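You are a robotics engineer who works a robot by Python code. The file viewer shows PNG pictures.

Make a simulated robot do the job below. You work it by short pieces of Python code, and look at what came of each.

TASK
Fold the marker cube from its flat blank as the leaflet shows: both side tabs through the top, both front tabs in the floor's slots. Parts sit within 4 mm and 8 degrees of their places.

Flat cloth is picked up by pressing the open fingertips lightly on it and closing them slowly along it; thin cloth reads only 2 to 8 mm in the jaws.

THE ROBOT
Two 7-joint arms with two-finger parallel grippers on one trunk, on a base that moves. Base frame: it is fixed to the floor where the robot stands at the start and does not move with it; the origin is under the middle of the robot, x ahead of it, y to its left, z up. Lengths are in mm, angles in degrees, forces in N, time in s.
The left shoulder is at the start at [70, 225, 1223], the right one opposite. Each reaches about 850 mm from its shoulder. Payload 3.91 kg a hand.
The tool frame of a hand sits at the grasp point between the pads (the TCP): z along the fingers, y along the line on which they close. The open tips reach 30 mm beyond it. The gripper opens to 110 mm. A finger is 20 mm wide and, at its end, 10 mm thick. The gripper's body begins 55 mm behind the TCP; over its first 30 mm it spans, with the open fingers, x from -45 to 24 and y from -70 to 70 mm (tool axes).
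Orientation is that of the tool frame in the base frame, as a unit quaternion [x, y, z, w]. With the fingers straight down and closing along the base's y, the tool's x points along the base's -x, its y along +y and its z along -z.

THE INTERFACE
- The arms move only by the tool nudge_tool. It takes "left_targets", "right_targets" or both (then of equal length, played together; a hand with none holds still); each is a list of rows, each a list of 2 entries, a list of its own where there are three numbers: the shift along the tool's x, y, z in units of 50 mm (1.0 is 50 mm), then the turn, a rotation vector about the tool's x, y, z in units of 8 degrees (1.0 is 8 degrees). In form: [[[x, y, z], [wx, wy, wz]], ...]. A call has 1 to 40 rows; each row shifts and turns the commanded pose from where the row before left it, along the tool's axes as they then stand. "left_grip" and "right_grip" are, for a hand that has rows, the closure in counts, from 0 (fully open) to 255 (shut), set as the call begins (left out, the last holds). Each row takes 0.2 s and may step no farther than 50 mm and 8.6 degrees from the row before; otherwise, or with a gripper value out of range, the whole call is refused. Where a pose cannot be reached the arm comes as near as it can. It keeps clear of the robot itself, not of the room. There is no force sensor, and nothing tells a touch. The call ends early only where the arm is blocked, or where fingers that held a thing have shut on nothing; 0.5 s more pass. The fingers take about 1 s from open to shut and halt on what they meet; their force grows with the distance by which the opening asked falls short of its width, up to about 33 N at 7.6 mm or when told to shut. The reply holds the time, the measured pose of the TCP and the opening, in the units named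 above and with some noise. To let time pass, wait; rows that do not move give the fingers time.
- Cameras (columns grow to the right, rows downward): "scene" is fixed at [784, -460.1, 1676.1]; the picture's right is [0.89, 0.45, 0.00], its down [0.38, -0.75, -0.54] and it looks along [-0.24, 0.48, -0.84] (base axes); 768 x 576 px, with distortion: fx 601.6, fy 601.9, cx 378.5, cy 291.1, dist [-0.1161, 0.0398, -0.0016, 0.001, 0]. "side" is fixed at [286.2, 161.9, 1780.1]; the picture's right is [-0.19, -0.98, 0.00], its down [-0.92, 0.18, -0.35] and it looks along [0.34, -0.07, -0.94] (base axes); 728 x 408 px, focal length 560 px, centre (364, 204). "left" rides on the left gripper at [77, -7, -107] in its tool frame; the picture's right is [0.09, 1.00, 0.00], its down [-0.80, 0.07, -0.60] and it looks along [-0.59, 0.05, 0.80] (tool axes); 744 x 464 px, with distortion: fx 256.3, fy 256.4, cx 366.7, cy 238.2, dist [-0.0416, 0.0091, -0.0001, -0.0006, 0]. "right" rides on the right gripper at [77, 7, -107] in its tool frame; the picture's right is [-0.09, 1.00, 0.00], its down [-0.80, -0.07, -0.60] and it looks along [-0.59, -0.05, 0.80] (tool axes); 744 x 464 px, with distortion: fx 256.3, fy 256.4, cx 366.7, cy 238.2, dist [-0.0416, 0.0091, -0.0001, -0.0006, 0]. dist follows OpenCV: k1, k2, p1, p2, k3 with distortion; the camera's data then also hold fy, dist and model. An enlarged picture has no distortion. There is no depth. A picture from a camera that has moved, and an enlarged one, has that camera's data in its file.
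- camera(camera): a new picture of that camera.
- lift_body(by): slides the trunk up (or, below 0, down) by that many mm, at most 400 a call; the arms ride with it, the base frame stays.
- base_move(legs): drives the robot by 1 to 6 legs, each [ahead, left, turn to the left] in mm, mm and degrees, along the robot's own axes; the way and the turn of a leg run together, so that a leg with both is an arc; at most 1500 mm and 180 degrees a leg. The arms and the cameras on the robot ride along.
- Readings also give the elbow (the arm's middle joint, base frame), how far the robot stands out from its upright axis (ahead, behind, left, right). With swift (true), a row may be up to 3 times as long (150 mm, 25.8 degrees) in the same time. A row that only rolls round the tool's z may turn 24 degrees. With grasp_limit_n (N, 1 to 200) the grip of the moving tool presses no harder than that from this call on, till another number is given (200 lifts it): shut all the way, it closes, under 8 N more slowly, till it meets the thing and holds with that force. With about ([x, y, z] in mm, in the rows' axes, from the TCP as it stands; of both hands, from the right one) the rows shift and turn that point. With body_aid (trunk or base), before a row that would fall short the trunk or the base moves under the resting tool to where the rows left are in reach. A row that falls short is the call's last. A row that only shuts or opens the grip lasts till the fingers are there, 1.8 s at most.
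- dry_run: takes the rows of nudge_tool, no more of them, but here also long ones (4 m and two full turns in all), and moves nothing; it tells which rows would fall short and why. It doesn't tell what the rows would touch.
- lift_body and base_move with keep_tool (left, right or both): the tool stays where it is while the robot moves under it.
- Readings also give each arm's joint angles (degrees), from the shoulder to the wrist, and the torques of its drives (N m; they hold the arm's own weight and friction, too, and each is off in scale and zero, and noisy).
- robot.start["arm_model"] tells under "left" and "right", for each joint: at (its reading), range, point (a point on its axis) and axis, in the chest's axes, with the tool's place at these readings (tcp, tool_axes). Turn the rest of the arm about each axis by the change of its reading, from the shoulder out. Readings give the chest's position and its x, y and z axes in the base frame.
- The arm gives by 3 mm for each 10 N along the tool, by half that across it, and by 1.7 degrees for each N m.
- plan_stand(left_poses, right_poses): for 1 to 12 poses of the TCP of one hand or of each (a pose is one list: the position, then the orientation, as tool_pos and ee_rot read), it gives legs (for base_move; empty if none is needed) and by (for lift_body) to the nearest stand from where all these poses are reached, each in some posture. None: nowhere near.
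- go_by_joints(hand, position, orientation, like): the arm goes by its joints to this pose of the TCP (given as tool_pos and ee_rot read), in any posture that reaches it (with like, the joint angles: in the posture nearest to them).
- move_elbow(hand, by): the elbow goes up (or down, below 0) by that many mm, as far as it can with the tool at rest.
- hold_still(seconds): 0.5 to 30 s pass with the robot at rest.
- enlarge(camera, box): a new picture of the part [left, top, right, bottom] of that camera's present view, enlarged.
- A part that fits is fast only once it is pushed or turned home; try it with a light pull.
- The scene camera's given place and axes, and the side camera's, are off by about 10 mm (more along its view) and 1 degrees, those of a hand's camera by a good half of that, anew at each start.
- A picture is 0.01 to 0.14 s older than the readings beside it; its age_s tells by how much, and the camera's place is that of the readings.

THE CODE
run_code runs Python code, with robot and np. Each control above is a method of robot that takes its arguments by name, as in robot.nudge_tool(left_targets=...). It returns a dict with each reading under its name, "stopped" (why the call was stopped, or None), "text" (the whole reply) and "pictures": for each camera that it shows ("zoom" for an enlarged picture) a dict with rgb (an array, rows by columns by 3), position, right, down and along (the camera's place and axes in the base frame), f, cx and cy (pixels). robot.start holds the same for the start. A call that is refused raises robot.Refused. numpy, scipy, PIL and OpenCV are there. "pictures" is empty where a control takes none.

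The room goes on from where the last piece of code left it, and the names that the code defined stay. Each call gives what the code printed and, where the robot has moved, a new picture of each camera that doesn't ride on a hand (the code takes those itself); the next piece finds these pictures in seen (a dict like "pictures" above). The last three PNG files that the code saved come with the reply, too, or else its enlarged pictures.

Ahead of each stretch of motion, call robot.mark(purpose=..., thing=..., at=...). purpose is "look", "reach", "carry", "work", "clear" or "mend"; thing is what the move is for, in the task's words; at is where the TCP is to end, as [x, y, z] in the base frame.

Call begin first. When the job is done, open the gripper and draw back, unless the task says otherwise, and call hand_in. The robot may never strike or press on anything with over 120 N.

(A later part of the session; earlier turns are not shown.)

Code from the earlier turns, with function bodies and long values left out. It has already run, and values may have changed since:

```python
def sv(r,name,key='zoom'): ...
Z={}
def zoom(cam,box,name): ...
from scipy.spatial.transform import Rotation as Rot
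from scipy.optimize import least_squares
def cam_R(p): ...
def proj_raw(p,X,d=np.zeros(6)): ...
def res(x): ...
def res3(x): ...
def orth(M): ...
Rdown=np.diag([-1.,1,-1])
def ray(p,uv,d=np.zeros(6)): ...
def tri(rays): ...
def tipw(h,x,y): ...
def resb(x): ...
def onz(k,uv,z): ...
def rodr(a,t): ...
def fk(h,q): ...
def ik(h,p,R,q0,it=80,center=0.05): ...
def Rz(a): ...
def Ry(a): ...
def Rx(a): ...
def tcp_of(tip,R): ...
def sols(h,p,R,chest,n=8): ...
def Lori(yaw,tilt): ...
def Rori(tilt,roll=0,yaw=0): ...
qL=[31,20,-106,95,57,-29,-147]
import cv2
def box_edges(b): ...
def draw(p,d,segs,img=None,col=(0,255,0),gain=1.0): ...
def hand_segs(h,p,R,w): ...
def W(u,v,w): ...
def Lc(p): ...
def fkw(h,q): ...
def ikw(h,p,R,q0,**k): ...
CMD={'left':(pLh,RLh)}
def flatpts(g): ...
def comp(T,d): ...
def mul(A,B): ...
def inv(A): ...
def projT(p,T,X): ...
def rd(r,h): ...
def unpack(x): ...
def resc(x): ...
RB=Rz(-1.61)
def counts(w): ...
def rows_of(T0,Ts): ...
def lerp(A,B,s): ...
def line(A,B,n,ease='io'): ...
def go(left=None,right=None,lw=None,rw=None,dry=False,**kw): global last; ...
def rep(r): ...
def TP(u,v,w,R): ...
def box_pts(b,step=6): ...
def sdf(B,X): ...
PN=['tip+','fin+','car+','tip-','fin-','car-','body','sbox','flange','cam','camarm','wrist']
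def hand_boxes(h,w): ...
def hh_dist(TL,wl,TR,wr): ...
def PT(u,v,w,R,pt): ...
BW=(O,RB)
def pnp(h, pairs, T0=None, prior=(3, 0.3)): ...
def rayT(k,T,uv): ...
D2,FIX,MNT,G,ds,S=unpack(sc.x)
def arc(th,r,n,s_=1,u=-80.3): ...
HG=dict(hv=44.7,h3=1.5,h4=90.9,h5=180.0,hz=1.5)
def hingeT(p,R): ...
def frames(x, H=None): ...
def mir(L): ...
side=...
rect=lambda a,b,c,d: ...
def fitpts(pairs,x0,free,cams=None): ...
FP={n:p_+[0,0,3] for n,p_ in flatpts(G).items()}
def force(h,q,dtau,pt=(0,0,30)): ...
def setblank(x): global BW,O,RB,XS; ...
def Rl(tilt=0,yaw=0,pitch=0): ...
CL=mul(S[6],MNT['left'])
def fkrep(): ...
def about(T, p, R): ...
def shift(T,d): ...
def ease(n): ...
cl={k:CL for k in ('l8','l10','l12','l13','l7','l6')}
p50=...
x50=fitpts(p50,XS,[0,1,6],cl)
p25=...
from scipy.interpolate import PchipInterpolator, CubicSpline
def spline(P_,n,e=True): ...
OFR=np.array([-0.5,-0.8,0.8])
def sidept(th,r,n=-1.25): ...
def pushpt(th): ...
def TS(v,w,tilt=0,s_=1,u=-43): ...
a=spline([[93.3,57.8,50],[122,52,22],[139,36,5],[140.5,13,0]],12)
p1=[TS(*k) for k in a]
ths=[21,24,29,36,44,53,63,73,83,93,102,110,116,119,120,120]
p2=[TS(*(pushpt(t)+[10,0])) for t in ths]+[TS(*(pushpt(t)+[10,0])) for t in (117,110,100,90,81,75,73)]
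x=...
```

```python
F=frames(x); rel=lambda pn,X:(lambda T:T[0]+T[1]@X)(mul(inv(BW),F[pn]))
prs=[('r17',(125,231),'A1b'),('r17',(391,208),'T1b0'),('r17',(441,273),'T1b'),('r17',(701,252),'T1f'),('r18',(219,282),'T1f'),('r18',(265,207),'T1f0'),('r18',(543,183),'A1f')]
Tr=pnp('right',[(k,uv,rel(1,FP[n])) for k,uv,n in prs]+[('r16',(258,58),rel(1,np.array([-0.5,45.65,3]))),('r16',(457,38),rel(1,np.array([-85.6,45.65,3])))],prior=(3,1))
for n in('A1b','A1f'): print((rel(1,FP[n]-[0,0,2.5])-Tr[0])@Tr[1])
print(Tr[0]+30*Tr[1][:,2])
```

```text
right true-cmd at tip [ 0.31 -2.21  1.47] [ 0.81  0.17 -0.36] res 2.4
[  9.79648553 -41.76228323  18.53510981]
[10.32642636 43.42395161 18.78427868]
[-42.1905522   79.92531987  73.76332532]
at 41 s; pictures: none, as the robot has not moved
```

```python
XS[:2]=[-0.2,-2.2]; setblank(XS)
OFR=np.array([-0.5,-1.2,1.0])
t0_=Lc(CMD['right'][0]+30*CMD['right'][1][:,2])+OFR
a=spline([t0_[1:],[79,98],[50,112],[-50,95],[-112,35],[-119,0.1]],16)
p1=[TS(v_,w_) for v_,w_ in a]
T0=p1[-1]
for ang in (30,40,50):
    pr=[about(shift(T0,[0,0,0.7]),[0,-43.5,1.0],Rx(-ang*k)) for k in ease(12)]
    print(ang,go(right=p1+pr,dry=True))
print(min(hh_dist(CMD['left'],4,T_,100) for T_ in (p1+pr)[1::2]))
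```

```text
30 every row is in reach
40 every row is in reach
50 every row is in reach
(34.2, 'Lbody', 'Rtip+')
at 41 s; pictures: scene, side
```

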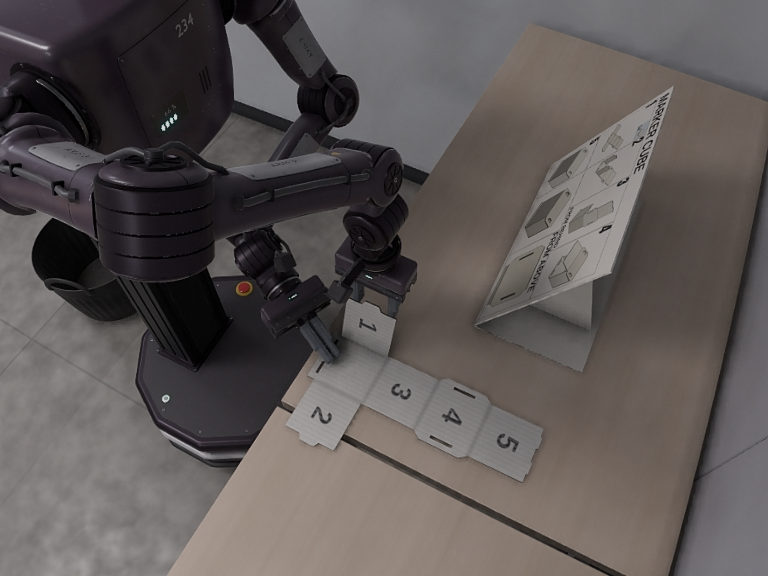

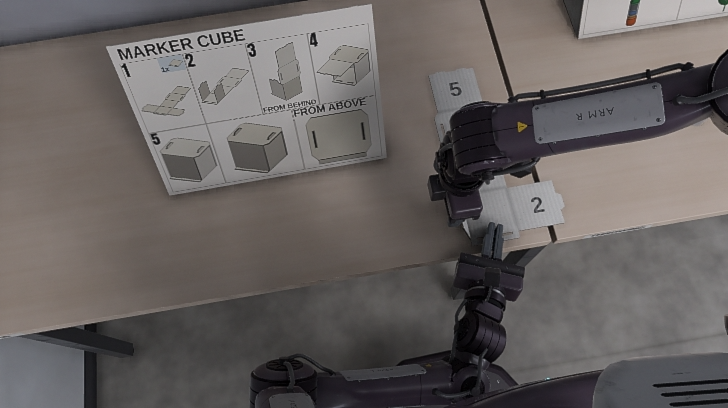

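```python
a=spline([t0_[1:],[79,98],[50,112],[-50,95],[-112,35],[-120,0.1]],16)
p1=[TS(v_,w_) for v_,w_ in a]
robot.mark(purpose='reach',thing='side 2',at=p1[-1][0].round().tolist())
r=go(right=p1,rw=100); fkrep()
zoom('right',[170,60,570,310],'r19')
zoom('left',[0,0,560,340],'l19')
zoom('side',[405,165,575,255],'d19')
```

```text
left tip [-70.8  -5.6  12.1] err [ 1.5 -1.8  1.2] [-0.1 -0.5 -0.1] w 3.5 q [24.2, 15.5, -103.2, 93.0, 65.5, -28.0, -155.5] tau [3.96, -2.32, 2.5, 4.83, 0.04, -0.35, -0.06]
right tip [ -42.7 -121.3   -0.9] err [-0.3 -2.5 -0. ] [ 0.1  0.1 -0. ] w 100.0 q [94.9, 47.7, -121.7, 104.5, -61.9, -3.7, 57.0] tau [10.74, -0.34, 8.5, -0.08, -0.23, 0.01, -0.07]
t 44.2 chest [137.7, -1.0, 1223.2]
left fk [-73.   -4.9  13.3] cmd [-72.3  -3.8  10.7]
right fk [ -43.5 -119.9    0.7] cmd [ -42.5 -118.8   -0.9]
r19 1.78 times; it has an f, cx and cy of its own (462, 744, 3) 457.1 364.9 330.1
l19 1.27 times; it has an f, cx and cy of its own (462, 744, 3) 325.3 487.0 317.7
d19 4.28 times; it has an f, cx and cy of its own (408, 728, 3) 2400.2 -175.6 178.3
at 44 s; pictures: scene, side, r19.png, l19.png, d19.png
```

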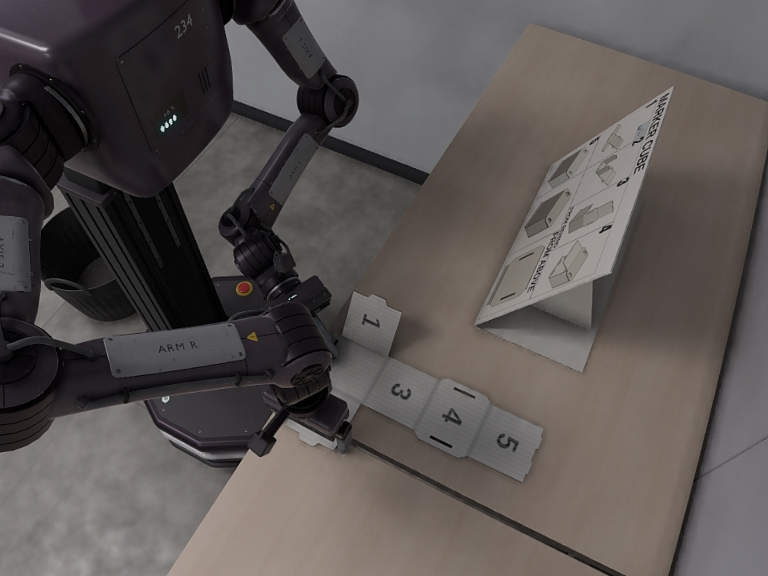

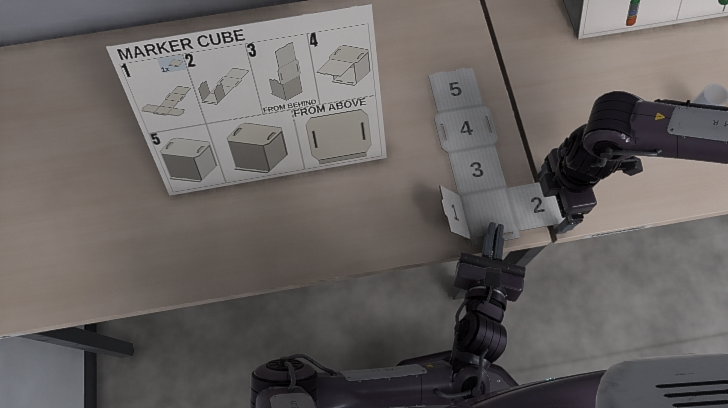

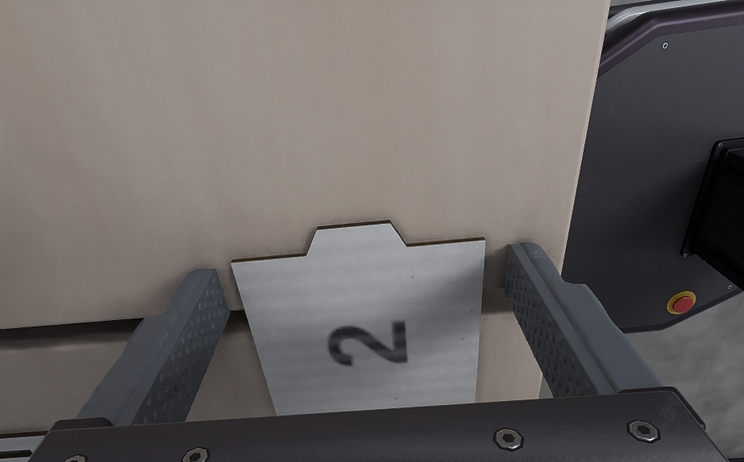

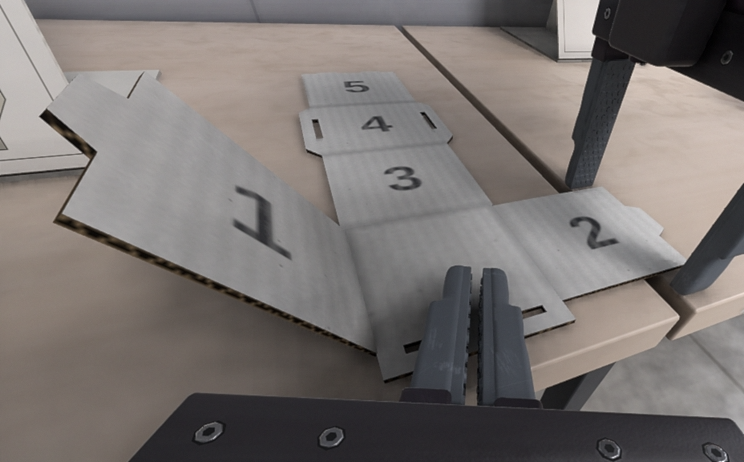

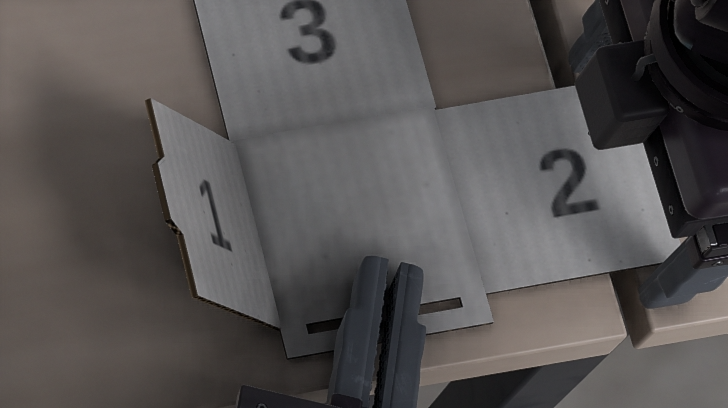

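```python
x=fitpts([('d19',(151,99),1,FP['A1b']),('d19',(197,295),1,FP['A1f']),('d19',(157,163),1,FP['T1b']),('d19',(170,219),1,FP['T1f']),('d19',(287,357),0,FP['F1']),('d19',(493,322),0,FP['F2']),('d19',(436,109),0,FP['B2']),('d19',(486,293),0,FP['C2'])],XS,[0,1,5,6])
setblank(x)
Tr=pnp('right',[('r19',uv,FP[n]) for n,uv in {'A2b':(231,263),'T2b0':(306,256),'T2b':(316,230),'T2f':(390,223),'T2f0':(407,247),'A2f':(485,240)}.items()])
print(Tr[0]+30*Tr[1][:,2])
```

```text
fit [-0.38 -2.37  0.    0.    0.    0.12 57.88  0.    0.    0.    0.  ] res [-0.7 -0.7  0.   0.5  0.2  0.4  0.2 -0.6 -0.2  0.5  0.5 -0.4  0.3 -0.2
 -0.4  0.4]
right true-cmd at tip [-0.9  -0.67  2.05] [ 0.    0.04 -0.08] res 0.6
[ -43.94110308 -119.30536589    1.15334384]
at 44 s; pictures: none, as the robot has not moved
```

```python
T0=shift(CMD['right'],[0.5,0,-0.7])
pr=[about(shift(T0,[0,0,0.6]),[0,-43.9,0.8],Rx(-40*k)) for k in ease(12)]
print(go(right=[T0]+pr,dry=True))
robot.mark(purpose='work',thing='fold side 2 up',at=pr[-1][0].round().tolist())
r=go(right=[T0]*5,rw=0,grasp_limit_n=12)
if 82<r['right_width']<87:
    r=go(right=pr)
zoom('right',[170,60,570,310],'r20')
zoom('left',[200,0,744,340],'l20')
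```

```text
every row is in reach
left tip [-70.5  -5.3  12.1] err [ 1.6 -1.8  1.2] [-0.1 -0.5 -0.1] w 3.5 q [24.2, 15.5, -103.1, 93.0, 65.6, -28.1, -155.6] tau [4.1, -2.29, 2.37, 4.81, 0.04, -0.26, -0.06]
right tip [ -41.7 -120.    -0.7] err [ 0.8 -1.5  0.9] [ 0.2  0.2 -0. ] w 84.9 q [95.0, 47.7, -121.8, 104.4, -61.8, -3.5, 56.9] tau [10.02, -0.22, 8.34, -0.42, -0.21, 0.13, -0.07]
t 47.3 chest [137.8, -0.8, 1222.9]
left tip [-70.6  -3.5  13.3] err [ 1.5 -0.2  2.3] [-0.2 -0.4  0.2] w 3.5 q [24.2, 15.5, -103.2, 93.0, 65.6, -28.0, -155.6] tau [4.35, -1.73, 2.28, 5.07, 0.12, -0.41, -0.11]
right tip [ -42.  -103.9   46.8] err [ 0.5 -1.5 -0.7] [-0.2 -0.1  0. ] w 84.9 q [104.2, 0.0, -139.6, 92.5, -81.1, 11.3, 85.1] tau [13.34, 1.19, 5.39, -1.6, -2.44, 0.16, -0.14]
t 50.1 chest [136.6, 1.4, 1223.1]
r20 1.78 times; it has an f, cx and cy of its own (462, 744, 3) 457.1 364.9 330.1
l20 1.30 times; it has an f, cx and cy of its own (462, 744, 3) 333.4 226.3 322.4
at 50 s; pictures: scene, side, r20.png, l20.png
```

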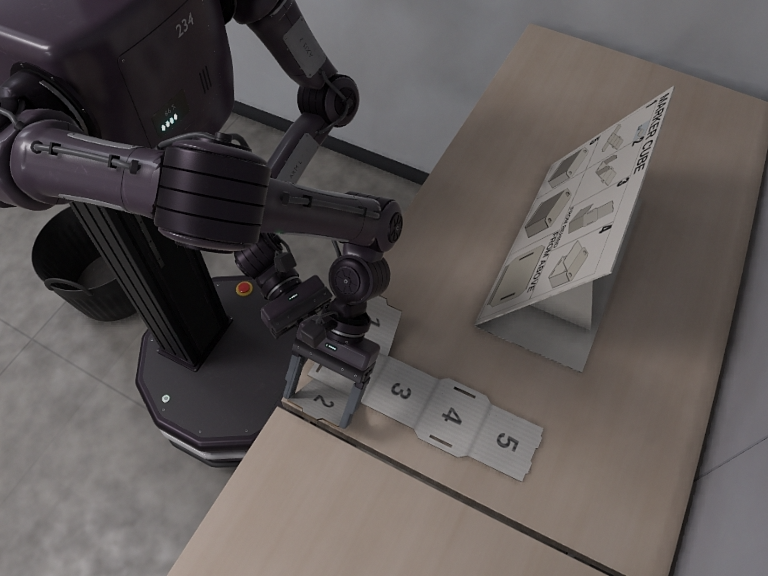

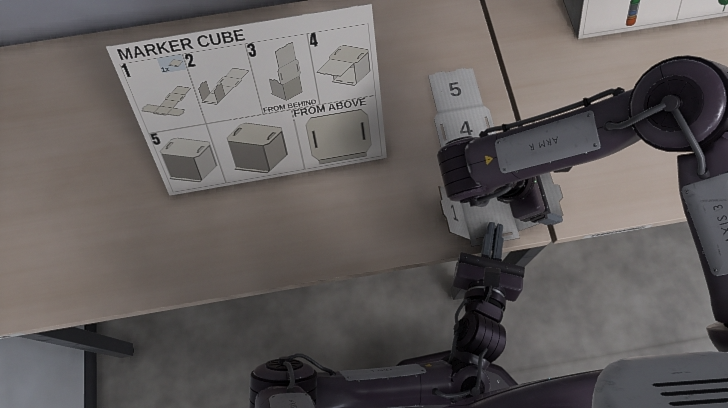

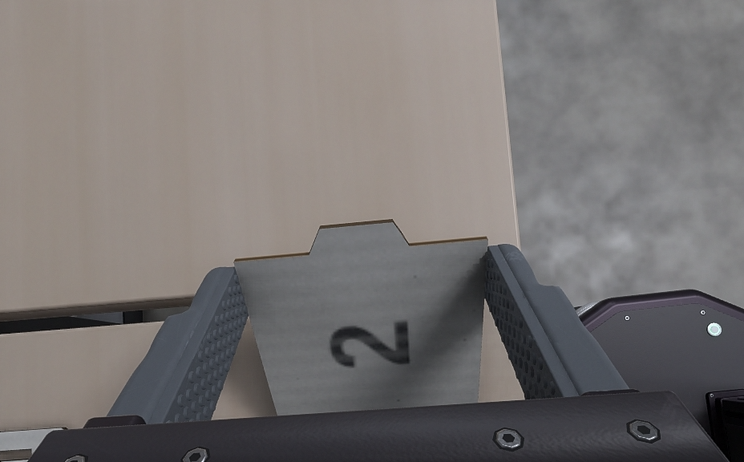

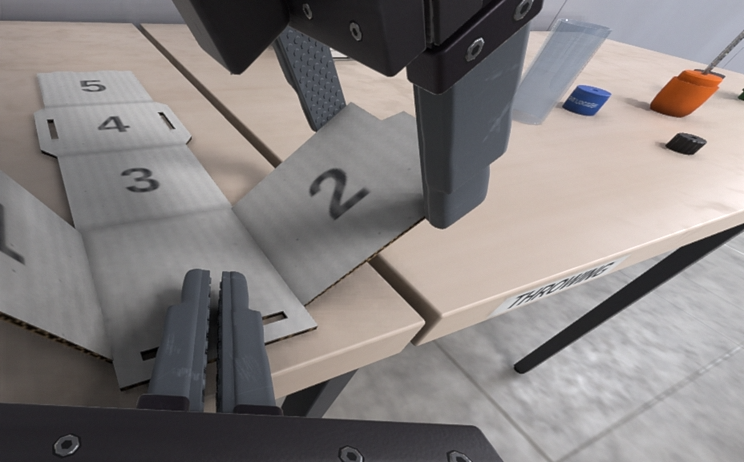

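```python
from matplotlib.path import Path as MPath
```

```text
Traceback (most recent call last):
  File "code45", line 1, in <module>
    from matplotlib.path import Path as MPath
ModuleNotFoundError: No module named 'matplotlib'
at 50 s; pictures: none, as the robot has not moved
```

```python
g=G; bw=g['bw']
POLY={0:[rect(g['uf'],1.3,-44.7,44.7),rect(g['gf'],g['gb'],g['gi'],g['go']),rect(g['gf'],g['gb'],-g['go'],-g['gi'])],1:[side],2:[mir(side)],3:[rect(1.3,90.9,-bw,bw)]}
h4=[(90.9,bw),(g['wa'],g['wv']),(g['wb'],g['wv']),(180,bw)]
POLY[4]=[h4+mir(h4),rect(g['sa'],g['sbb'],g['si'],g['so']),rect(g['sa'],g['sbb'],-g['so'],-g['si'])]
h5=[(180,bw),(267.1,bw),(267.1,33.2),(270.2,30.6),(270.2,13.2),(267.1,10.7)]
POLY[5]=[h5+mir(h5)]
def samp(pl,step=3):
    P_=np.array(pl[0],float); out=[]
    for a,b in zip(P_,np.roll(P_,-1,0)): out+=list(np.linspace(a,b,max(2,int(np.linalg.norm(b-a)/2)+1)))
    for a in np.arange(P_[:,0].min(),P_[:,0].max(),step):
        for b in np.arange(P_[:,1].min(),P_[:,1].max(),step):
            if cv2.pointPolygonTest(P_.astype(np.float32),(float(a),float(b)),False)>0: out.append([a,b])
    out=np.array(out); return np.c_[out,np.full(len(out),1.75)]
SP={k:samp(v_) for k,v_ in POLY.items()}
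def hp_dist(h,T,w,x):
    F=frames(x); B=hand_boxes(h,w); o={}
    for k in F:
        M=mul(inv(T),F[k]); d=sdf(B,SP[k]@M[1].T+M[0]).min(0)-1.25; o[k]=f'{d.min():.1f}{PN[d.argmin()]}'
    pts=np.concatenate([box_pts(b,6) for b in B])@T[1].T+T[0]
    o['tab']=round(float(sdf(np.array([[[502,1100],[-1500,700],[770,800.8]]]),pts).min()),1)
    return o
def wa(**k):
    x=XS.copy()
    for n,v_ in k.items(): x[5+int(n[1])]=v_
    return x
OFR=np.array([-1.0,-1.0,1.0])
cR=(0,-55,30)
def TG(v,w,tilt): return PT(*(np.array([-43,v,w])-OFR),Rl(tilt=tilt),cR)
def push2(th):
    if th>=84: p_=sidept(th,85)
    else:
        d=np.interp(th,[15,55,84],[18,12,11]); p_=sidept(th,95.9)-d*np.array([np.sin(np.radians(6)),np.cos(np.radians(6))])
    return np.array([-p_[0],p_[1]])
A=CMD['right']; tA=Lc(A[0]+30*A[1][:,2]); B_=TG(-141,9,6); tB=Lc(B_[0]+30*B_[1][:,2])
n=17; p1=[A]
for k,s_ in zip(np.r_[np.interp(np.arange(1,15),[0,1,2,12,13,14],[0,.025,.08,.91,.972,1]),1,1,1],np.arange(1,n+1)/n):
    t=tA+(tB-tA)*[k,k,np.interp(s_,[0,.6,.75,.88,.94,1],[0,.1,.3,.75,.92,1])]
    p1.append(TP(*t,Rl(tilt=-40+46*k,yaw=90*(1-k))))
print(max(np.linalg.norm(r_[1])*8 for r_ in rows_of(A,p1)))
for T_ in p1[2::2]+[p1[-1]]: print(hp_dist('right',T_,110,wa(a2=17)),hh_dist(CMD['left'],4,T_,110))
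ths=[16,20,27,36,46,57,68,79,90,100,109,116,120,121]
p2=[TG(*push2(t),6 if t<117 else (4 if t<121 else 1.5)) for t in ths]+[TG(v_,w_,0) for v_,w_ in ((-3,75),(-7,75),(-13,75.5),(-21,78),(-31,82),(-41,84),(-49,85),(-53.5,85),(-55,85))]
for t,T_ in zip(ths+[120,117,112],p2): print(t,hp_dist('right',T_,110,wa(a2=t)))
```

```text
8.387929912346255
{0: '53.3tip+', 1: '89.5sbox', 2: '22.2tip+', 3: '66.9tip-', 4: '95.7tip-', 5: '168.4fin-', 'tab': 35.6} (65.7, 'Lfin+', 'Rfin+')
{0: '35.6tip+', 1: '100.1flange', 2: '19.9tip+', 3: '78.6tip-', 4: '107.3tip-', 5: '177.9tip-', 'tab': 29.5} (49.9, 'Lfin+', 'Rfin+')
{0: '26.3tip+', 1: '95.7fin+', 2: '22.6tip+', 3: '85.9tip+', 4: '120.7tip-', 5: '189.1tip-', 'tab': 28.1} (37.8, 'Lfin+', 'Rfin+')
{0: '28.5tip+', 1: '85.4tip+', 2: '25.1tip-', 3: '75.1tip+', 4: '132.5tip-', 5: '202.4tip-', 'tab': 31.0} (23.9, 'Ltip+', 'Rtip+')
{0: '34.8tip+', 1: '78.3tip+', 2: '19.9tip-', 3: '65.6tip+', 4: '143.1tip-', 5: '215.6tip-', 'tab': 37.3} (24.3, 'Ltip+', 'Rtip+')
{0: '38.1tip+', 1: '75.6tip+', 2: '7.7tip-', 3: '55.8tip+', 4: '135.4tip+', 5: '221.7sbox', 'tab': 36.7} (26.4, 'Ltip+', 'Rtip+')
{0: '31.5tip+', 1: '72.3tip+', 2: '3.1tip-', 3: '45.5tip+', 4: '125.9tip+', 5: '213.3tip+', 'tab': 21.5} (27.4, 'Ltip+', 'Rtip+')
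{0: '19.2tip+', 1: '67.5tip+', 2: '4.4tip-', 3: '37.8tip+', 4: '123.3tip+', 5: '208.5sbox', 'tab': 9.1} (23.0, 'Ltip+', 'Rtip+')
{0: '16.5tip+', 1: '66.8tip+', 2: '4.6tip-', 3: '36.5tip+', 4: '122.9tip+', 5: '207.2sbox', 'tab': 6.5} (22.8, 'Ltip+', 'Rtip+')
16 {0: '16.8tip+', 1: '61.4tip+', 2: '-1.6tip-', 3: '36.6tip+', 4: '123.0tip+', 5: '206.5sbox', 'tab': 6.7}
20 {0: '23.7tip+', 1: '62.1tip+', 2: '-1.6tip-', 3: '40.4tip+', 4: '124.2tip+', 5: '209.9sbox', 'tab': 13.7}
27 {0: '35.6tip+', 1: '64.1tip+', 2: '-1.4tip-', 3: '48.4tip+', 4: '127.0tip+', 5: '213.9tip+', 'tab': 25.6}
36 {0: '49.8tip+', 1: '65.3tip+', 2: '-1.3tip-', 3: '59.7tip+', 4: '131.8tip+', 5: '216.8tip+', 'tab': 39.8}
46 {0: '64.1tip+', 1: '63.9tip+', 2: '-1.1tip-', 3: '72.1tip+', 4: '137.9tip+', 5: '220.6tip+', 'tab': 54.1}
57 {0: '77.1tip+', 1: '58.8tip+', 2: '-1.0tip-', 3: '83.9tip+', 4: '144.5tip+', 5: '224.8tip+', 'tab': 67.1}
68 {0: '82.3tip-', 1: '50.0tip+', 2: '-0.9tip-', 3: '88.3tip-', 4: '147.1tip-', 5: '226.5tip-', 'tab': 76.2}
79 {0: '82.4tip-', 1: '38.2tip+', 2: '-0.9tip-', 3: '88.5tip-', 4: '147.3tip-', 5: '226.6tip-', 'tab': 82.0}
90 {0: '82.3tip-', 1: '25.0tip+', 2: '-1.0tip-', 3: '88.6tip-', 4: '147.3tip-', 5: '226.6tip-', 'tab': 84.2}
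100 {0: '80.6tip-', 1: '14.4tip+', 2: '-0.9tip-', 3: '87.1tip-', 4: '146.4tip-', 5: '226.0tip-', 'tab': 83.2}
109 {0: '77.5tip-', 1: '9.1tip+', 2: '-0.8tip-', 3: '84.2tip-', 4: '144.7tip-', 5: '224.9tip-', 'tab': 80.0}
116 {0: '73.7tip-', 1: '7.5tip+', 2: '-0.7tip-', 3: '80.7tip-', 4: '142.7tip-', 5: '223.6tip-', 'tab': 76.2}
120 {0: '71.3tip-', 1: '10.5tip+', 2: '-0.7tip-', 3: '78.6tip-', 4: '141.5tip-', 5: '222.8tip-', 'tab': 73.8}
121 {0: '71.0tip-', 1: '11.9tip+', 2: '-0.6tip-', 3: '78.3tip-', 4: '141.3tip-', 5: '222.7tip-', 'tab': 73.5}
120 {0: '71.0tip-', 1: '11.1tip+', 2: '-1.6tip-', 3: '78.3tip-', 4: '141.3tip-', 5: '222.7tip-', 'tab': 73.5}
117 {0: '71.0tip-', 1: '7.1tip+', 2: '-1.9tip-', 3: '78.3tip-', 4: '141.3tip-', 5: '222.7tip-', 'tab': 73.5}
112 {0: '71.5tip-', 1: '1.1tip+', 2: '-3.5tip-', 3: '78.8tip-', 4: '141.6tip-', 5: '222.9tip-', 'tab': 74.0}
at 50 s; pictures: none, as the robot has not moved
```

```python
print(go(right=p1+p2[:-1],dry=True))
robot.mark(purpose='reach',thing="side 2's tab",at=p1[-1][0].round().tolist())
r=go(right=p1,rw=110); fkrep()
zoom('right',[170,60,570,310],'r21')
zoom('left',[200,0,744,340],'l21')
```

```text
every row is in reach
left tip [-70.6  -5.2  11.7] err [ 1.5 -1.7  0.7] [-0.1 -0.5 -0.2] w 3.5 q [24.2, 15.5, -103.2, 92.9, 65.6, -28.0, -155.5] tau [4.02, -2.21, 2.46, 4.73, 0.04, -0.32, -0.05]
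right tip [-41.9 -86.6  14. ] err [-0.  -1.3  0.3] [-0.  -0.1 -0.1] w 109.9 q [97.4, 47.5, -122.5, 106.5, -57.5, 0.3, 148.5] tau [10.56, -0.53, 9.58, -0.15, 0.0, 0.08, -0.01]
t 55.4 chest [137.9, -1.5, 1223.8]
left fk [-72.4  -3.8  12.9] cmd [-72.2  -3.5  10.7]
right fk [-43.3 -86.3  14.6] cmd [-42.  -85.3  13.7]
r21 1.78 times; it has an f, cx and cy of its own (462, 744, 3) 457.1 364.9 330.1
l21 1.30 times; it has an f, cx and cy of its own (462, 744, 3) 333.4 226.3 322.4
at 55 s; pictures: scene, side, r21.png, l21.png
```

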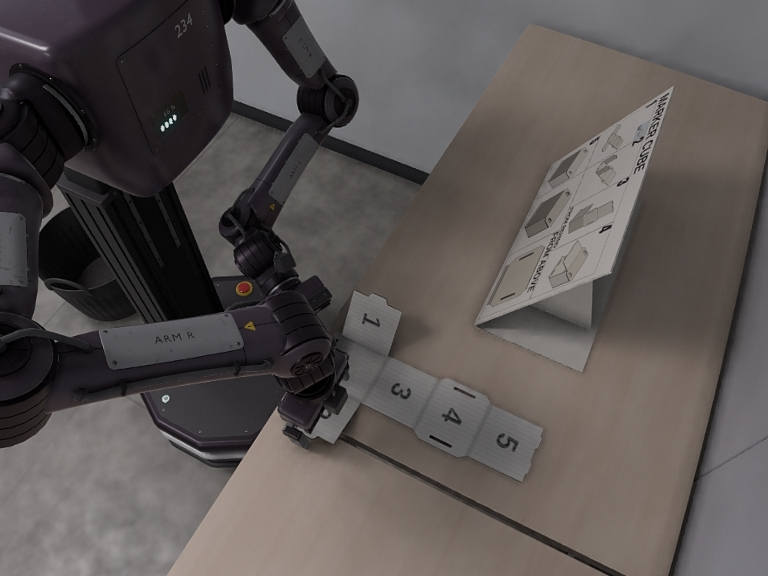

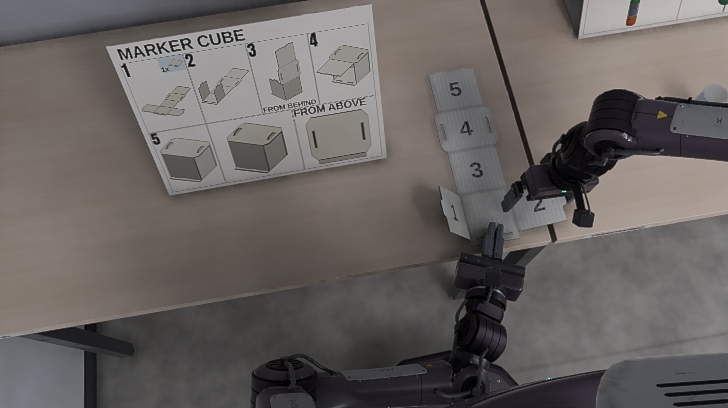

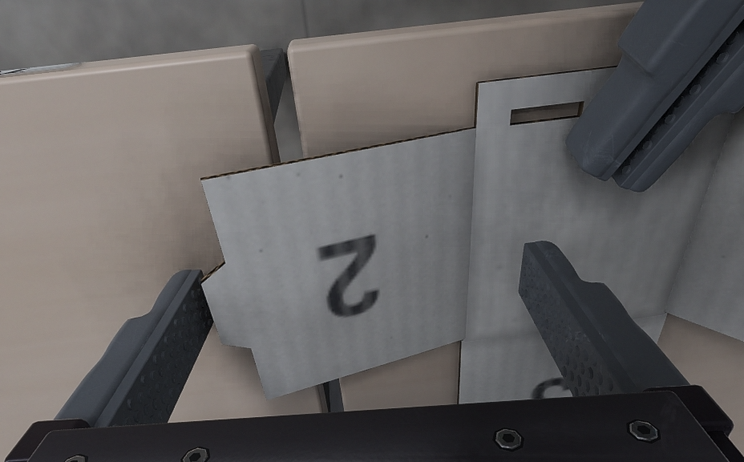

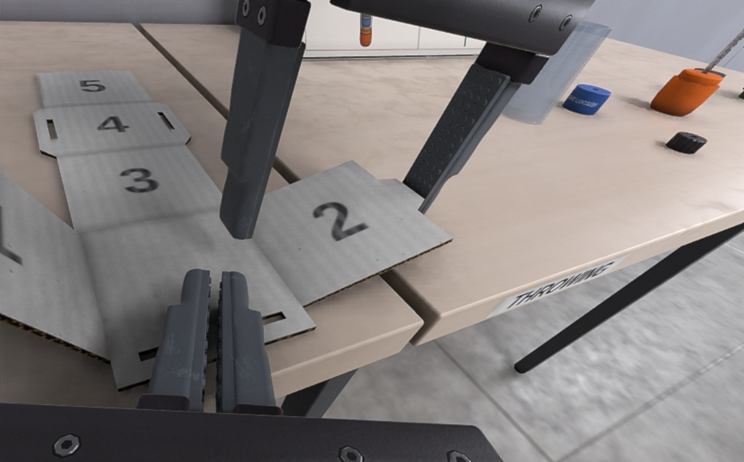

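```python
robot.mark(purpose='work',thing='fold side 2 up and gather both sides',at=p2[-1][0].round().tolist())
r=go(right=p2); fkrep()
zoom('right',[120,40,620,350],'r22')
zoom('left',[100,0,660,340],'l22')
zoom('side',[430,175,560,255],'d22')
```

```text
left tip [-70.6  -4.8  11.7] err [ 1.5 -1.3  0.7] [-0.2 -0.5 -0.2] w 3.5 q [24.2, 15.5, -103.2, 93.0, 65.6, -28.0, -155.6] tau [4.09, -2.13, 2.33, 4.89, 0.07, -0.29, -0.07]
right tip [-41.2   0.3  85. ] err [ 0.9 -0.7  1. ] [ 0.   0.1 -0.1] w 109.9 q [102.7, 30.8, -113.9, 106.6, -70.3, 5.5, 166.2] tau [11.31, -0.32, 9.81, -1.2, -0.21, 0.16, -0.03]
t 60.5 chest [137.7, -0.9, 1223.8]
left fk [-72.7  -4.2  13.5] cmd [-72.2  -3.5  10.7]
right fk [-42.8   0.3  85.6] cmd [-42.   1.  84.]
r22 1.42 times; it has an f, cx and cy of its own (462, 744, 3) 364.5 366.0 295.7
l22 1.27 times; it has an f, cx and cy of its own (462, 744, 3) 324.4 353.2 316.7
d22 5.10 times; it has an f, cx and cy of its own (408, 728, 3) 2858.5 -304.1 147.9
at 60 s; pictures: scene, side, r22.png, l22.png, d22.png
```

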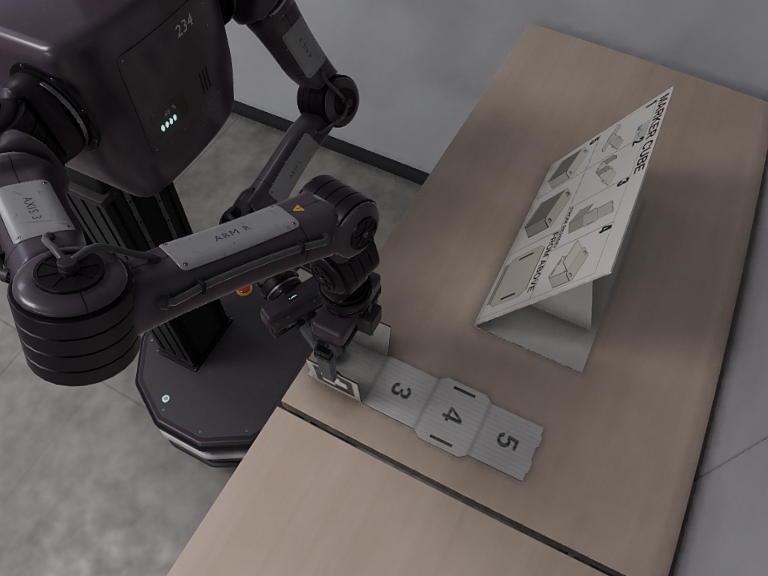

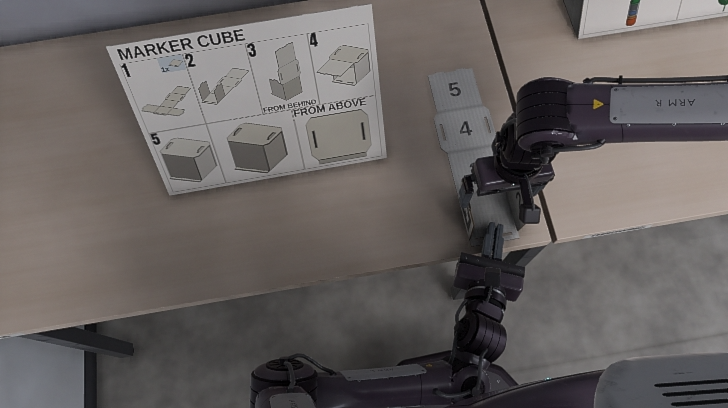

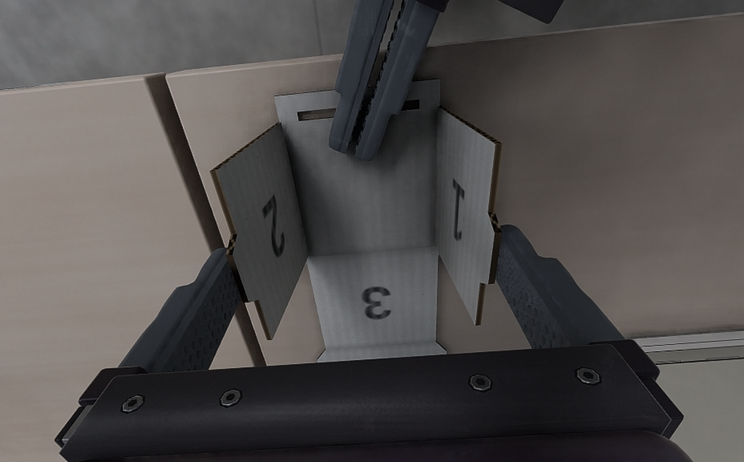

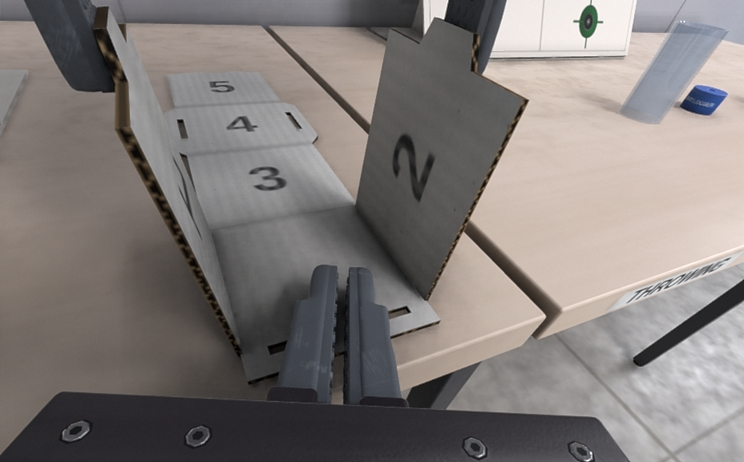

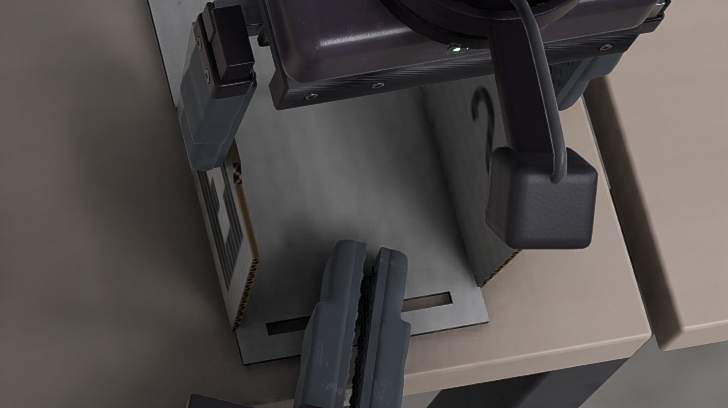

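```python
x=fitpts([('d22',(243,364),0,FP['F1']),('d22',(489,321),0,FP['F2']),('d22',(268,336),0,FP['G1of']),('d22',(265,323),0,FP['G1ob']),('d22',(454,303),0,FP['G2of']),('d22',(450,290),0,FP['G2ob'])],wa(a1=84.5,a2=84.5),[0,1,5]); setblank(x)
def Ll(yaw=0,tilt=15,roll=0): return RB@Rx(roll)@Rz(-yaw)@Ry(-(90-tilt))@Rdown@Rz(180)
for yaw in (0,6,12):
  for tilt in (5,10):
    T1=TP(-96,0,17,Ll(yaw,tilt));T2=TP(-63,0,10.5,Ll(yaw,tilt))
    print(yaw,tilt,go(left=line(CMD['left'],T1,8)+line(T1,T2,5),dry=True),ikw('left',*T1,qL)[0].round(),ikw('left',*T2,qL)[0].round())
```

```text
fit [-0.91 -0.93  0.    0.    0.    0.26 84.5  84.5   0.    0.    0.  ] res [ 0.4 -0.4  0.5 -0.7  0.3 -0.3  0.1  0.3 -1.1  0.3 -0.6  0.9]
0 5 left hand would fall short: row 10, 11, 12, 13 (row 10: the arm would meet the robot's body; short by 8.0 mm and 0.0 degrees; the last pose is in reach with the trunk moved by -50.0 mm; with body_aid the robot looks for a place from which the rows are in reach) [  -6.   -8.  -77.   71.   76.    6. -170.] [  -0.   -9.  -78.   67.   76.    1. -166.]
0 10 every row is in reach [  -4.   -6.  -80.   76.   78.   -3. -172.] [   1.   -7.  -80.   72.   77.   -8. -169.]
6 5 every row is in reach [  -3.   -1.  -82.   77.   74.    1. -169.] [   3.   -2.  -83.   73.   74.   -4. -165.]
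6 10 every row is in reach [  -1.   -0.  -83.   81.   75.   -7. -172.] [   5.   -1.  -85.   77.   74.  -12. -167.]
12 5 every row is in reach [   2.    5.  -86.   82.   72.   -3. -167.] [   8.    4.  -88.   78.   71.   -7. -162.]
12 10 every row is in reach [   4.    6.  -88.   86.   73.  -11. -169.] [  10.    5.  -90.   82.   72.  -16. -164.]
at 60 s; pictures: scene, side
```

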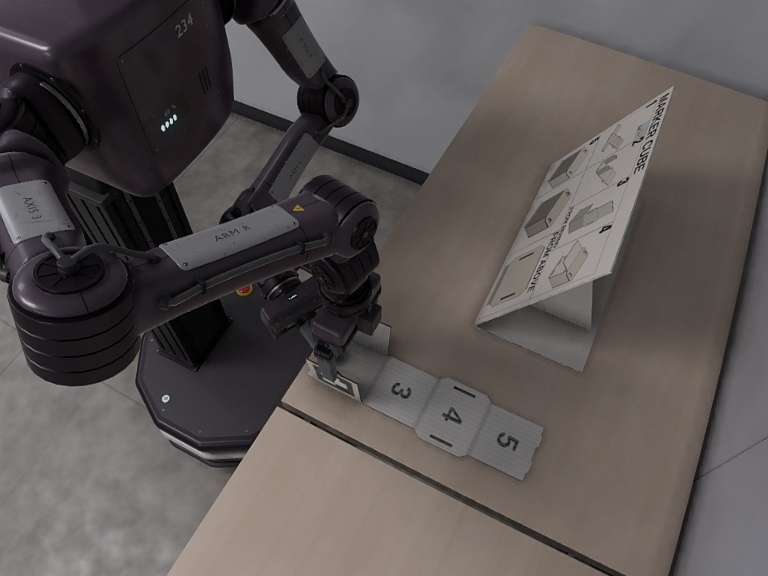

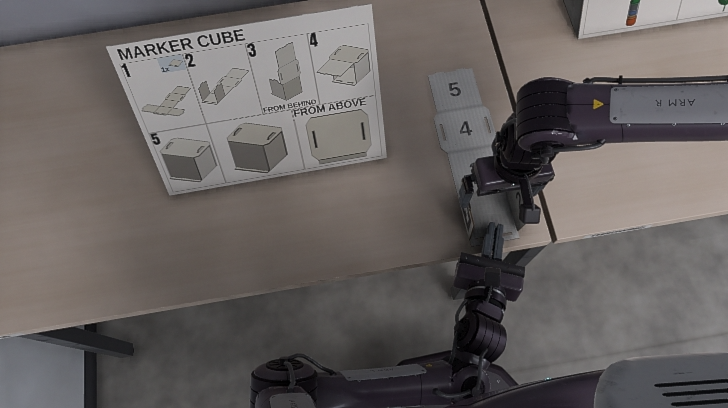

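```python
A=CMD['right']; n=10
ks=np.r_[0,0,ease(n-2)]
pr=[shift(about(A,[-42,1,0],Rz(-7*k)),[0,4*k,0]) for k in ks]
T1=shift(about(TP(-97,0,18,Ll(0,7)),[-43,0,0],Rz(-7)),[0,4,0])
AL=CMD['left']; tA=Lc(AL[0]+30*AL[1][:,2]); tB=Lc(T1[0]+30*T1[1][:,2])
pl=[TP(*(tA+(tB-tA)*[k,k,z]),lerp(AL,T1,k)[1]) for k,z in zip(ks,[.35,.7,.9]+[1]*7)]
print(go(left=pl,right=pr,dry=True),min(hh_dist(a_,50,b_,110) for a_,b_ in zip(pl,pr)))
for T_ in pl[2::2]: print(hp_dist('left',T_,40,XS))
```

```text
every row is in reach (57.3, 'Lfin-', 'Rtip+')
{0: '4.6tip+', 1: '5.5fin-', 2: '13.0tip+', 3: '62.6tip-', 4: '150.0tip-', 5: '238.4tip-', 'tab': 7.1}
{0: '5.1tip+', 1: '7.7fin-', 2: '16.7tip+', 3: '71.5tip-', 4: '159.4tip-', 5: '247.7tip-', 'tab': 7.6}
{0: '5.0tip+', 1: '8.0tip-', 2: '23.3tip+', 3: '84.1tip-', 4: '172.5tip-', 5: '261.0tip-', 'tab': 7.5}
{0: '5.1tip-', 1: '7.6tip-', 2: '28.6tip+', 3: '93.0tip-', 4: '181.9tip-', 5: '270.4tip-', 'tab': 7.6}
at 60 s; pictures: scene, side
```

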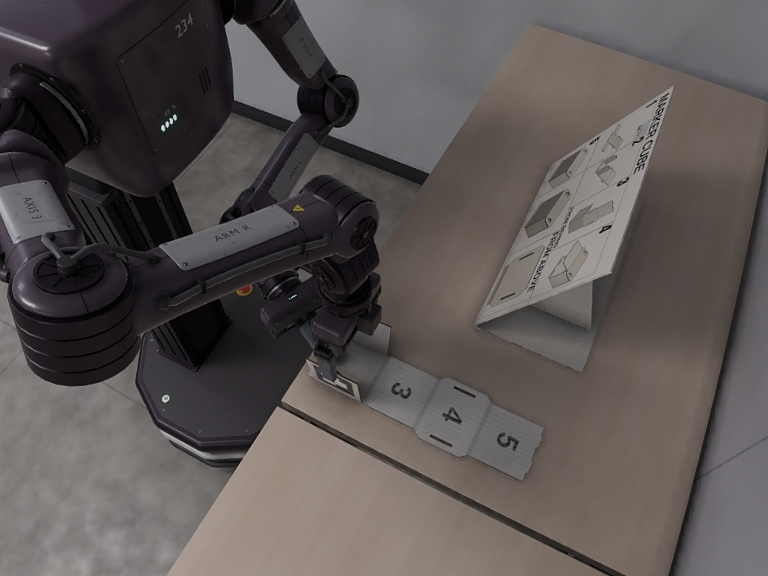

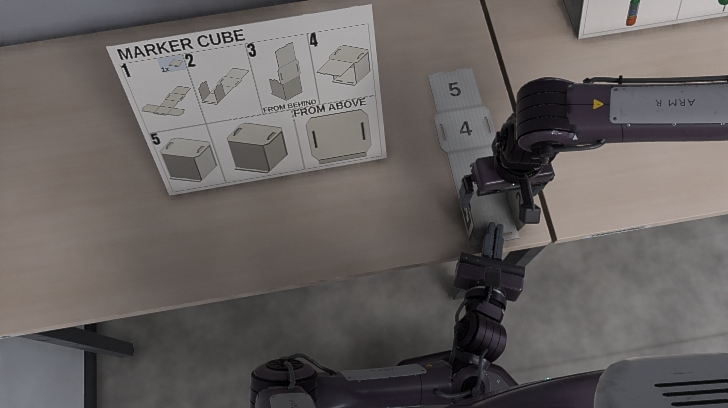

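```python
robot.mark(purpose='reach',thing='both sides, from the front',at=pl[-1][0].round().tolist())
r=go(left=pl,right=pr,lw=36); fkrep()
zoom('right',[120,40,620,350],'r23')
zoom('left',[100,0,660,340],'l23')
zoom('side',[430,175,560,255],'d23')
```

```text
left tip [-95.7  10.5  16.6] err [ 0.9 -0.  -1.4] [-0.1 -0.  -0.1] w 35.6 q [7.4, 2.6, -94.7, 79.3, 82.7, -12.5, -165.1] tau [3.43, -6.95, 0.91, 7.05, 0.56, 0.89, -0.1]
right tip [-41.7   3.3  84.3] err [-0.  -0.3  0.3] [ 0.2 -0.  -0.2] w 109.9 q [100.5, 30.9, -111.3, 106.1, -72.2, 4.2, 173.0] tau [11.84, 0.3, 9.96, -0.86, -0.04, 0.04, -0.06]
t 62.9 chest [139.3, -1.4, 1223.3]
left fk [-97.8   9.8  18.3] cmd [-96.6  10.6  18. ]
right fk [-42.9   2.5  84.6] cmd [-41.7   3.5  84. ]
r23 1.42 times; it has an f, cx and cy of its own (462, 744, 3) 364.5 366.0 295.7
l23 1.27 times; it has an f, cx and cy of its own (462, 744, 3) 324.4 353.2 316.7
d23 5.10 times; it has an f, cx and cy of its own (408, 728, 3) 2858.5 -304.1 147.9
at 63 s; pictures: scene, side, r23.png, l23.png, d23.png
```

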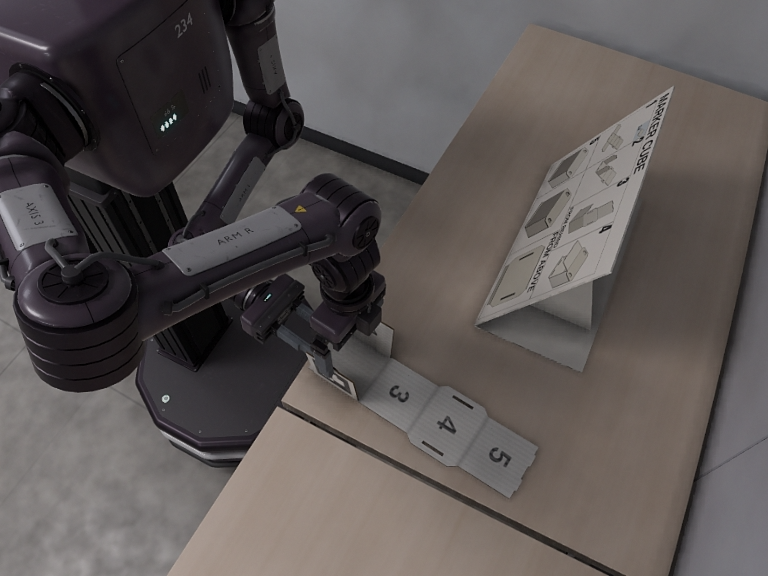

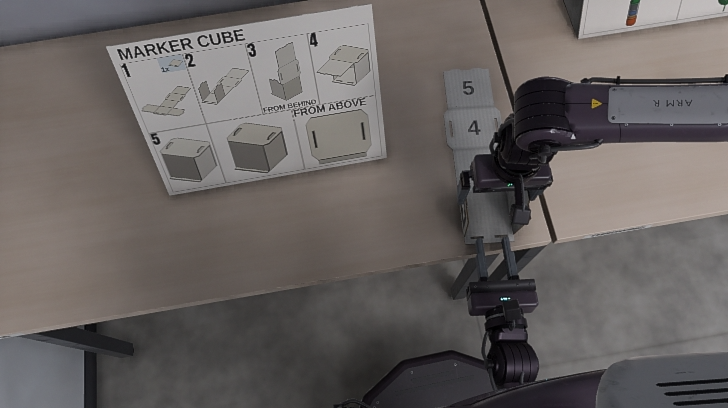

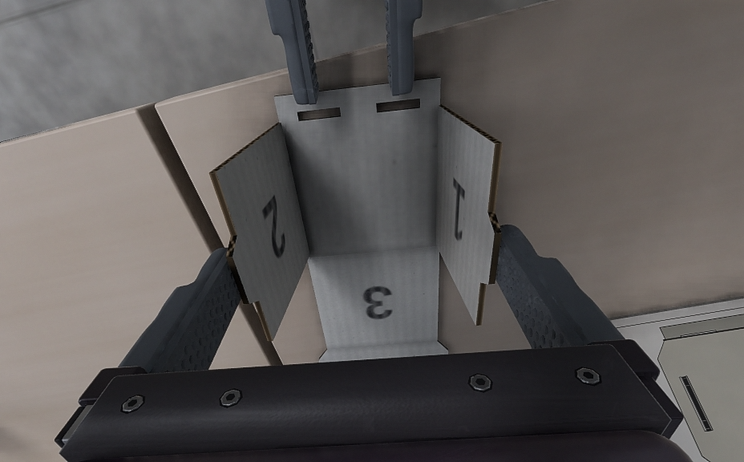

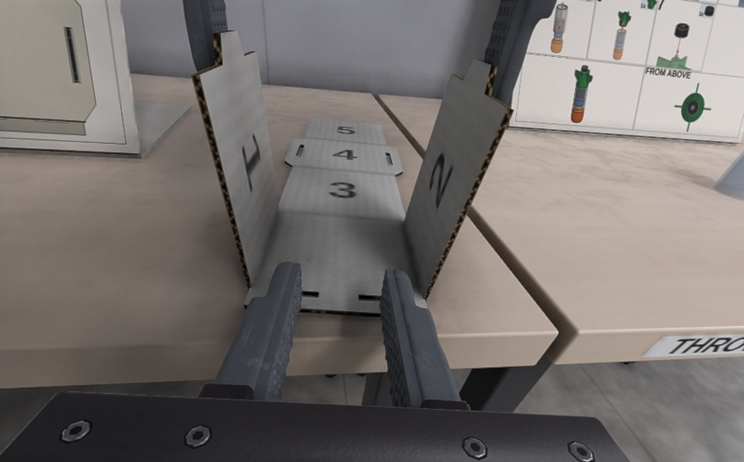

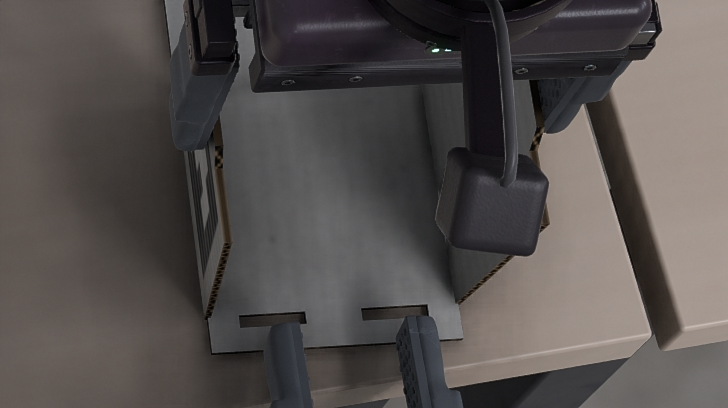

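```python
def PO(n): return FP[n]-[0,0,2.5]
def pan(n):
    if n[0] in 'AT': return int(n[1])
    return {'F':0,'G':0,'B':0,'C':0,'E':5,'W':4,'S':4,'H':4,'K':5}[n[0]]
for i,s_ in(('1',1),('2',-1)):
    for n,(a,b) in {'K#o0':(267.1,33.2),'K#o':(270.2,30.6),'K#i':(270.2,13.2),'K#i0':(267.1,10.7)}.items(): FP[n.replace('#',i)]=np.array([a,s_*b,3.])
def fit(pts,x0,free,tips=(),show=True,hp=(1.5,0.3)):
    # pts: {picture:{name(+'-' for outer face):uv}}
    x0=np.array(x0,float); nf=len(free)
    def st_(y):
        x=x0.copy();x[free]=y[:nf]; H={'left':comp(CMD['left'],y[nf:nf+6]),'right':comp(CMD['right'],y[nf+6:])}
        C={'s':FIX['scene'],'d':FIX['side'],'l':mul(H['left'],MNT['left']),'r':mul(H['right'],MNT['right'])}; return x,H,C
    def f(y):
        x,H,C=st_(y);F=frames(x);r=[y[nf:]/np.tile(np.repeat(hp,3),2)]
        for k,dd in pts.items():
            for n,uv in dd.items():
                X=PO(n[:-1]) if n[-1]=='-' else FP[n]; T=F[pan(n)]; r.append(projT(Z[k],C[k[0]],T[0]+T[1]@X)[0]-uv)
        for k,uv,h,X in tips: r.append(projT(Z[k],C[k[0]],H[h][0]+H[h][1]@np.array(X))[0]-uv)
        return np.concatenate(r)
    s=least_squares(f,np.r_[x0[free],np.zeros(12)],loss='soft_l1'); x,H,C=st_(s.x)
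    print('x',x.round(2)); print('sd',np.sqrt(np.diag(np.linalg.pinv(s.jac.T@s.jac)))[:nf].round(2)); print('res',s.fun[12:].round(1))
    for h in H: print(h,'true tip',Lc(H[h][0]+30*H[h][1][:,2]).round(2),'true-cmd',(RB.T@(H[h][0]+30*H[h][1][:,2]-CMD[h][0]-30*CMD[h][1][:,2])).round(2),np.degrees(RB.T@Rot.from_matrix(H[h][1]@CMD[h][1].T).as_rotvec()).round(2))
    return x,H,C
x,H,C=fit({'d23':{'F1':(211,353),'F2':(463,338),'G1of':(241,329),'G1ob':(239,315),'G1ib':(305,311),'G2ib':(361,308),'G2if':(363,321),'G2ob':(428,304),'A1f':(231,245)},
'l23':{'A1f':(199,72),'A1f-':(192,74),'A2f':(508,108),'A2f-':(514,110),'T1f':(220,33),'T2f':(492,65),'T1b':(237,31),'T2b':(474,60),'A1b':(255,52),'A2b':(452,74),'F1':(244,306),'G1if':(319,297),'G2if':(358,300)},
'r23':{'F1':(440,78),'F2':(274,96),'G1of':(420,99),'G1ob':(420,108),'G1if':(375,103),'G1ib':(376,113),'G2if':(340,107),'G2ib':(341,117),'G2of':(296,112),'G2ob':(298,121),'A1f':(495,142),'A2f':(215,169),'A1b':(475,324),'A2b':(274,340)}},wa(a1=84.5,a2=84.5),[0,1,2,3,4,5,6,7])
```

```text
x [-0.79  3.17  0.39  0.13 -0.04 -6.37 85.69 84.38  0.    0.    0.  ]
sd [0.34 0.38 1.22 0.27 0.23 0.2  0.26 0.31]
res [ 1.  -0.1  0.9 -0.3 -0.7 -0.7 -0.3  0.6  0.1  0.6 -0.   0.2 -0.2 -0.1
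 -0.7  0.2 -0.1 -0.4  0.2  2.3 -0.7  0.2 -0.3  0.3  0.5 -0.1  0.3 -0.2
 -0.6  0.1 -0.3 -0.5  0.6 -1.   1.3 -0.3 -0.9  0.3 -0.4 -2.   0.1  0.5
  1.1  0.2  0.4  0.1 -0.6  0.7 -0.6 -0.6 -0.5  0.   0.8  0.1  0.4 -0.4
 -0.5  0.1 -0.4 -0.5  0.8 -0.3  0.6 -0.  -0.4 -0.2  0.3  0.9  0.7  0.7
 -2.1 -0.5]
left true tip [-96.69   9.57  17.61] true-cmd [-0.1  -1.02 -0.39] [-0.2  -0.39 -0.09]
right true tip [-41.81   2.68  85.  ] true-cmd [-0.15 -0.82  1.  ] [0.13 0.1  0.08]
at 63 s; pictures: none, as the robot has not moved
```

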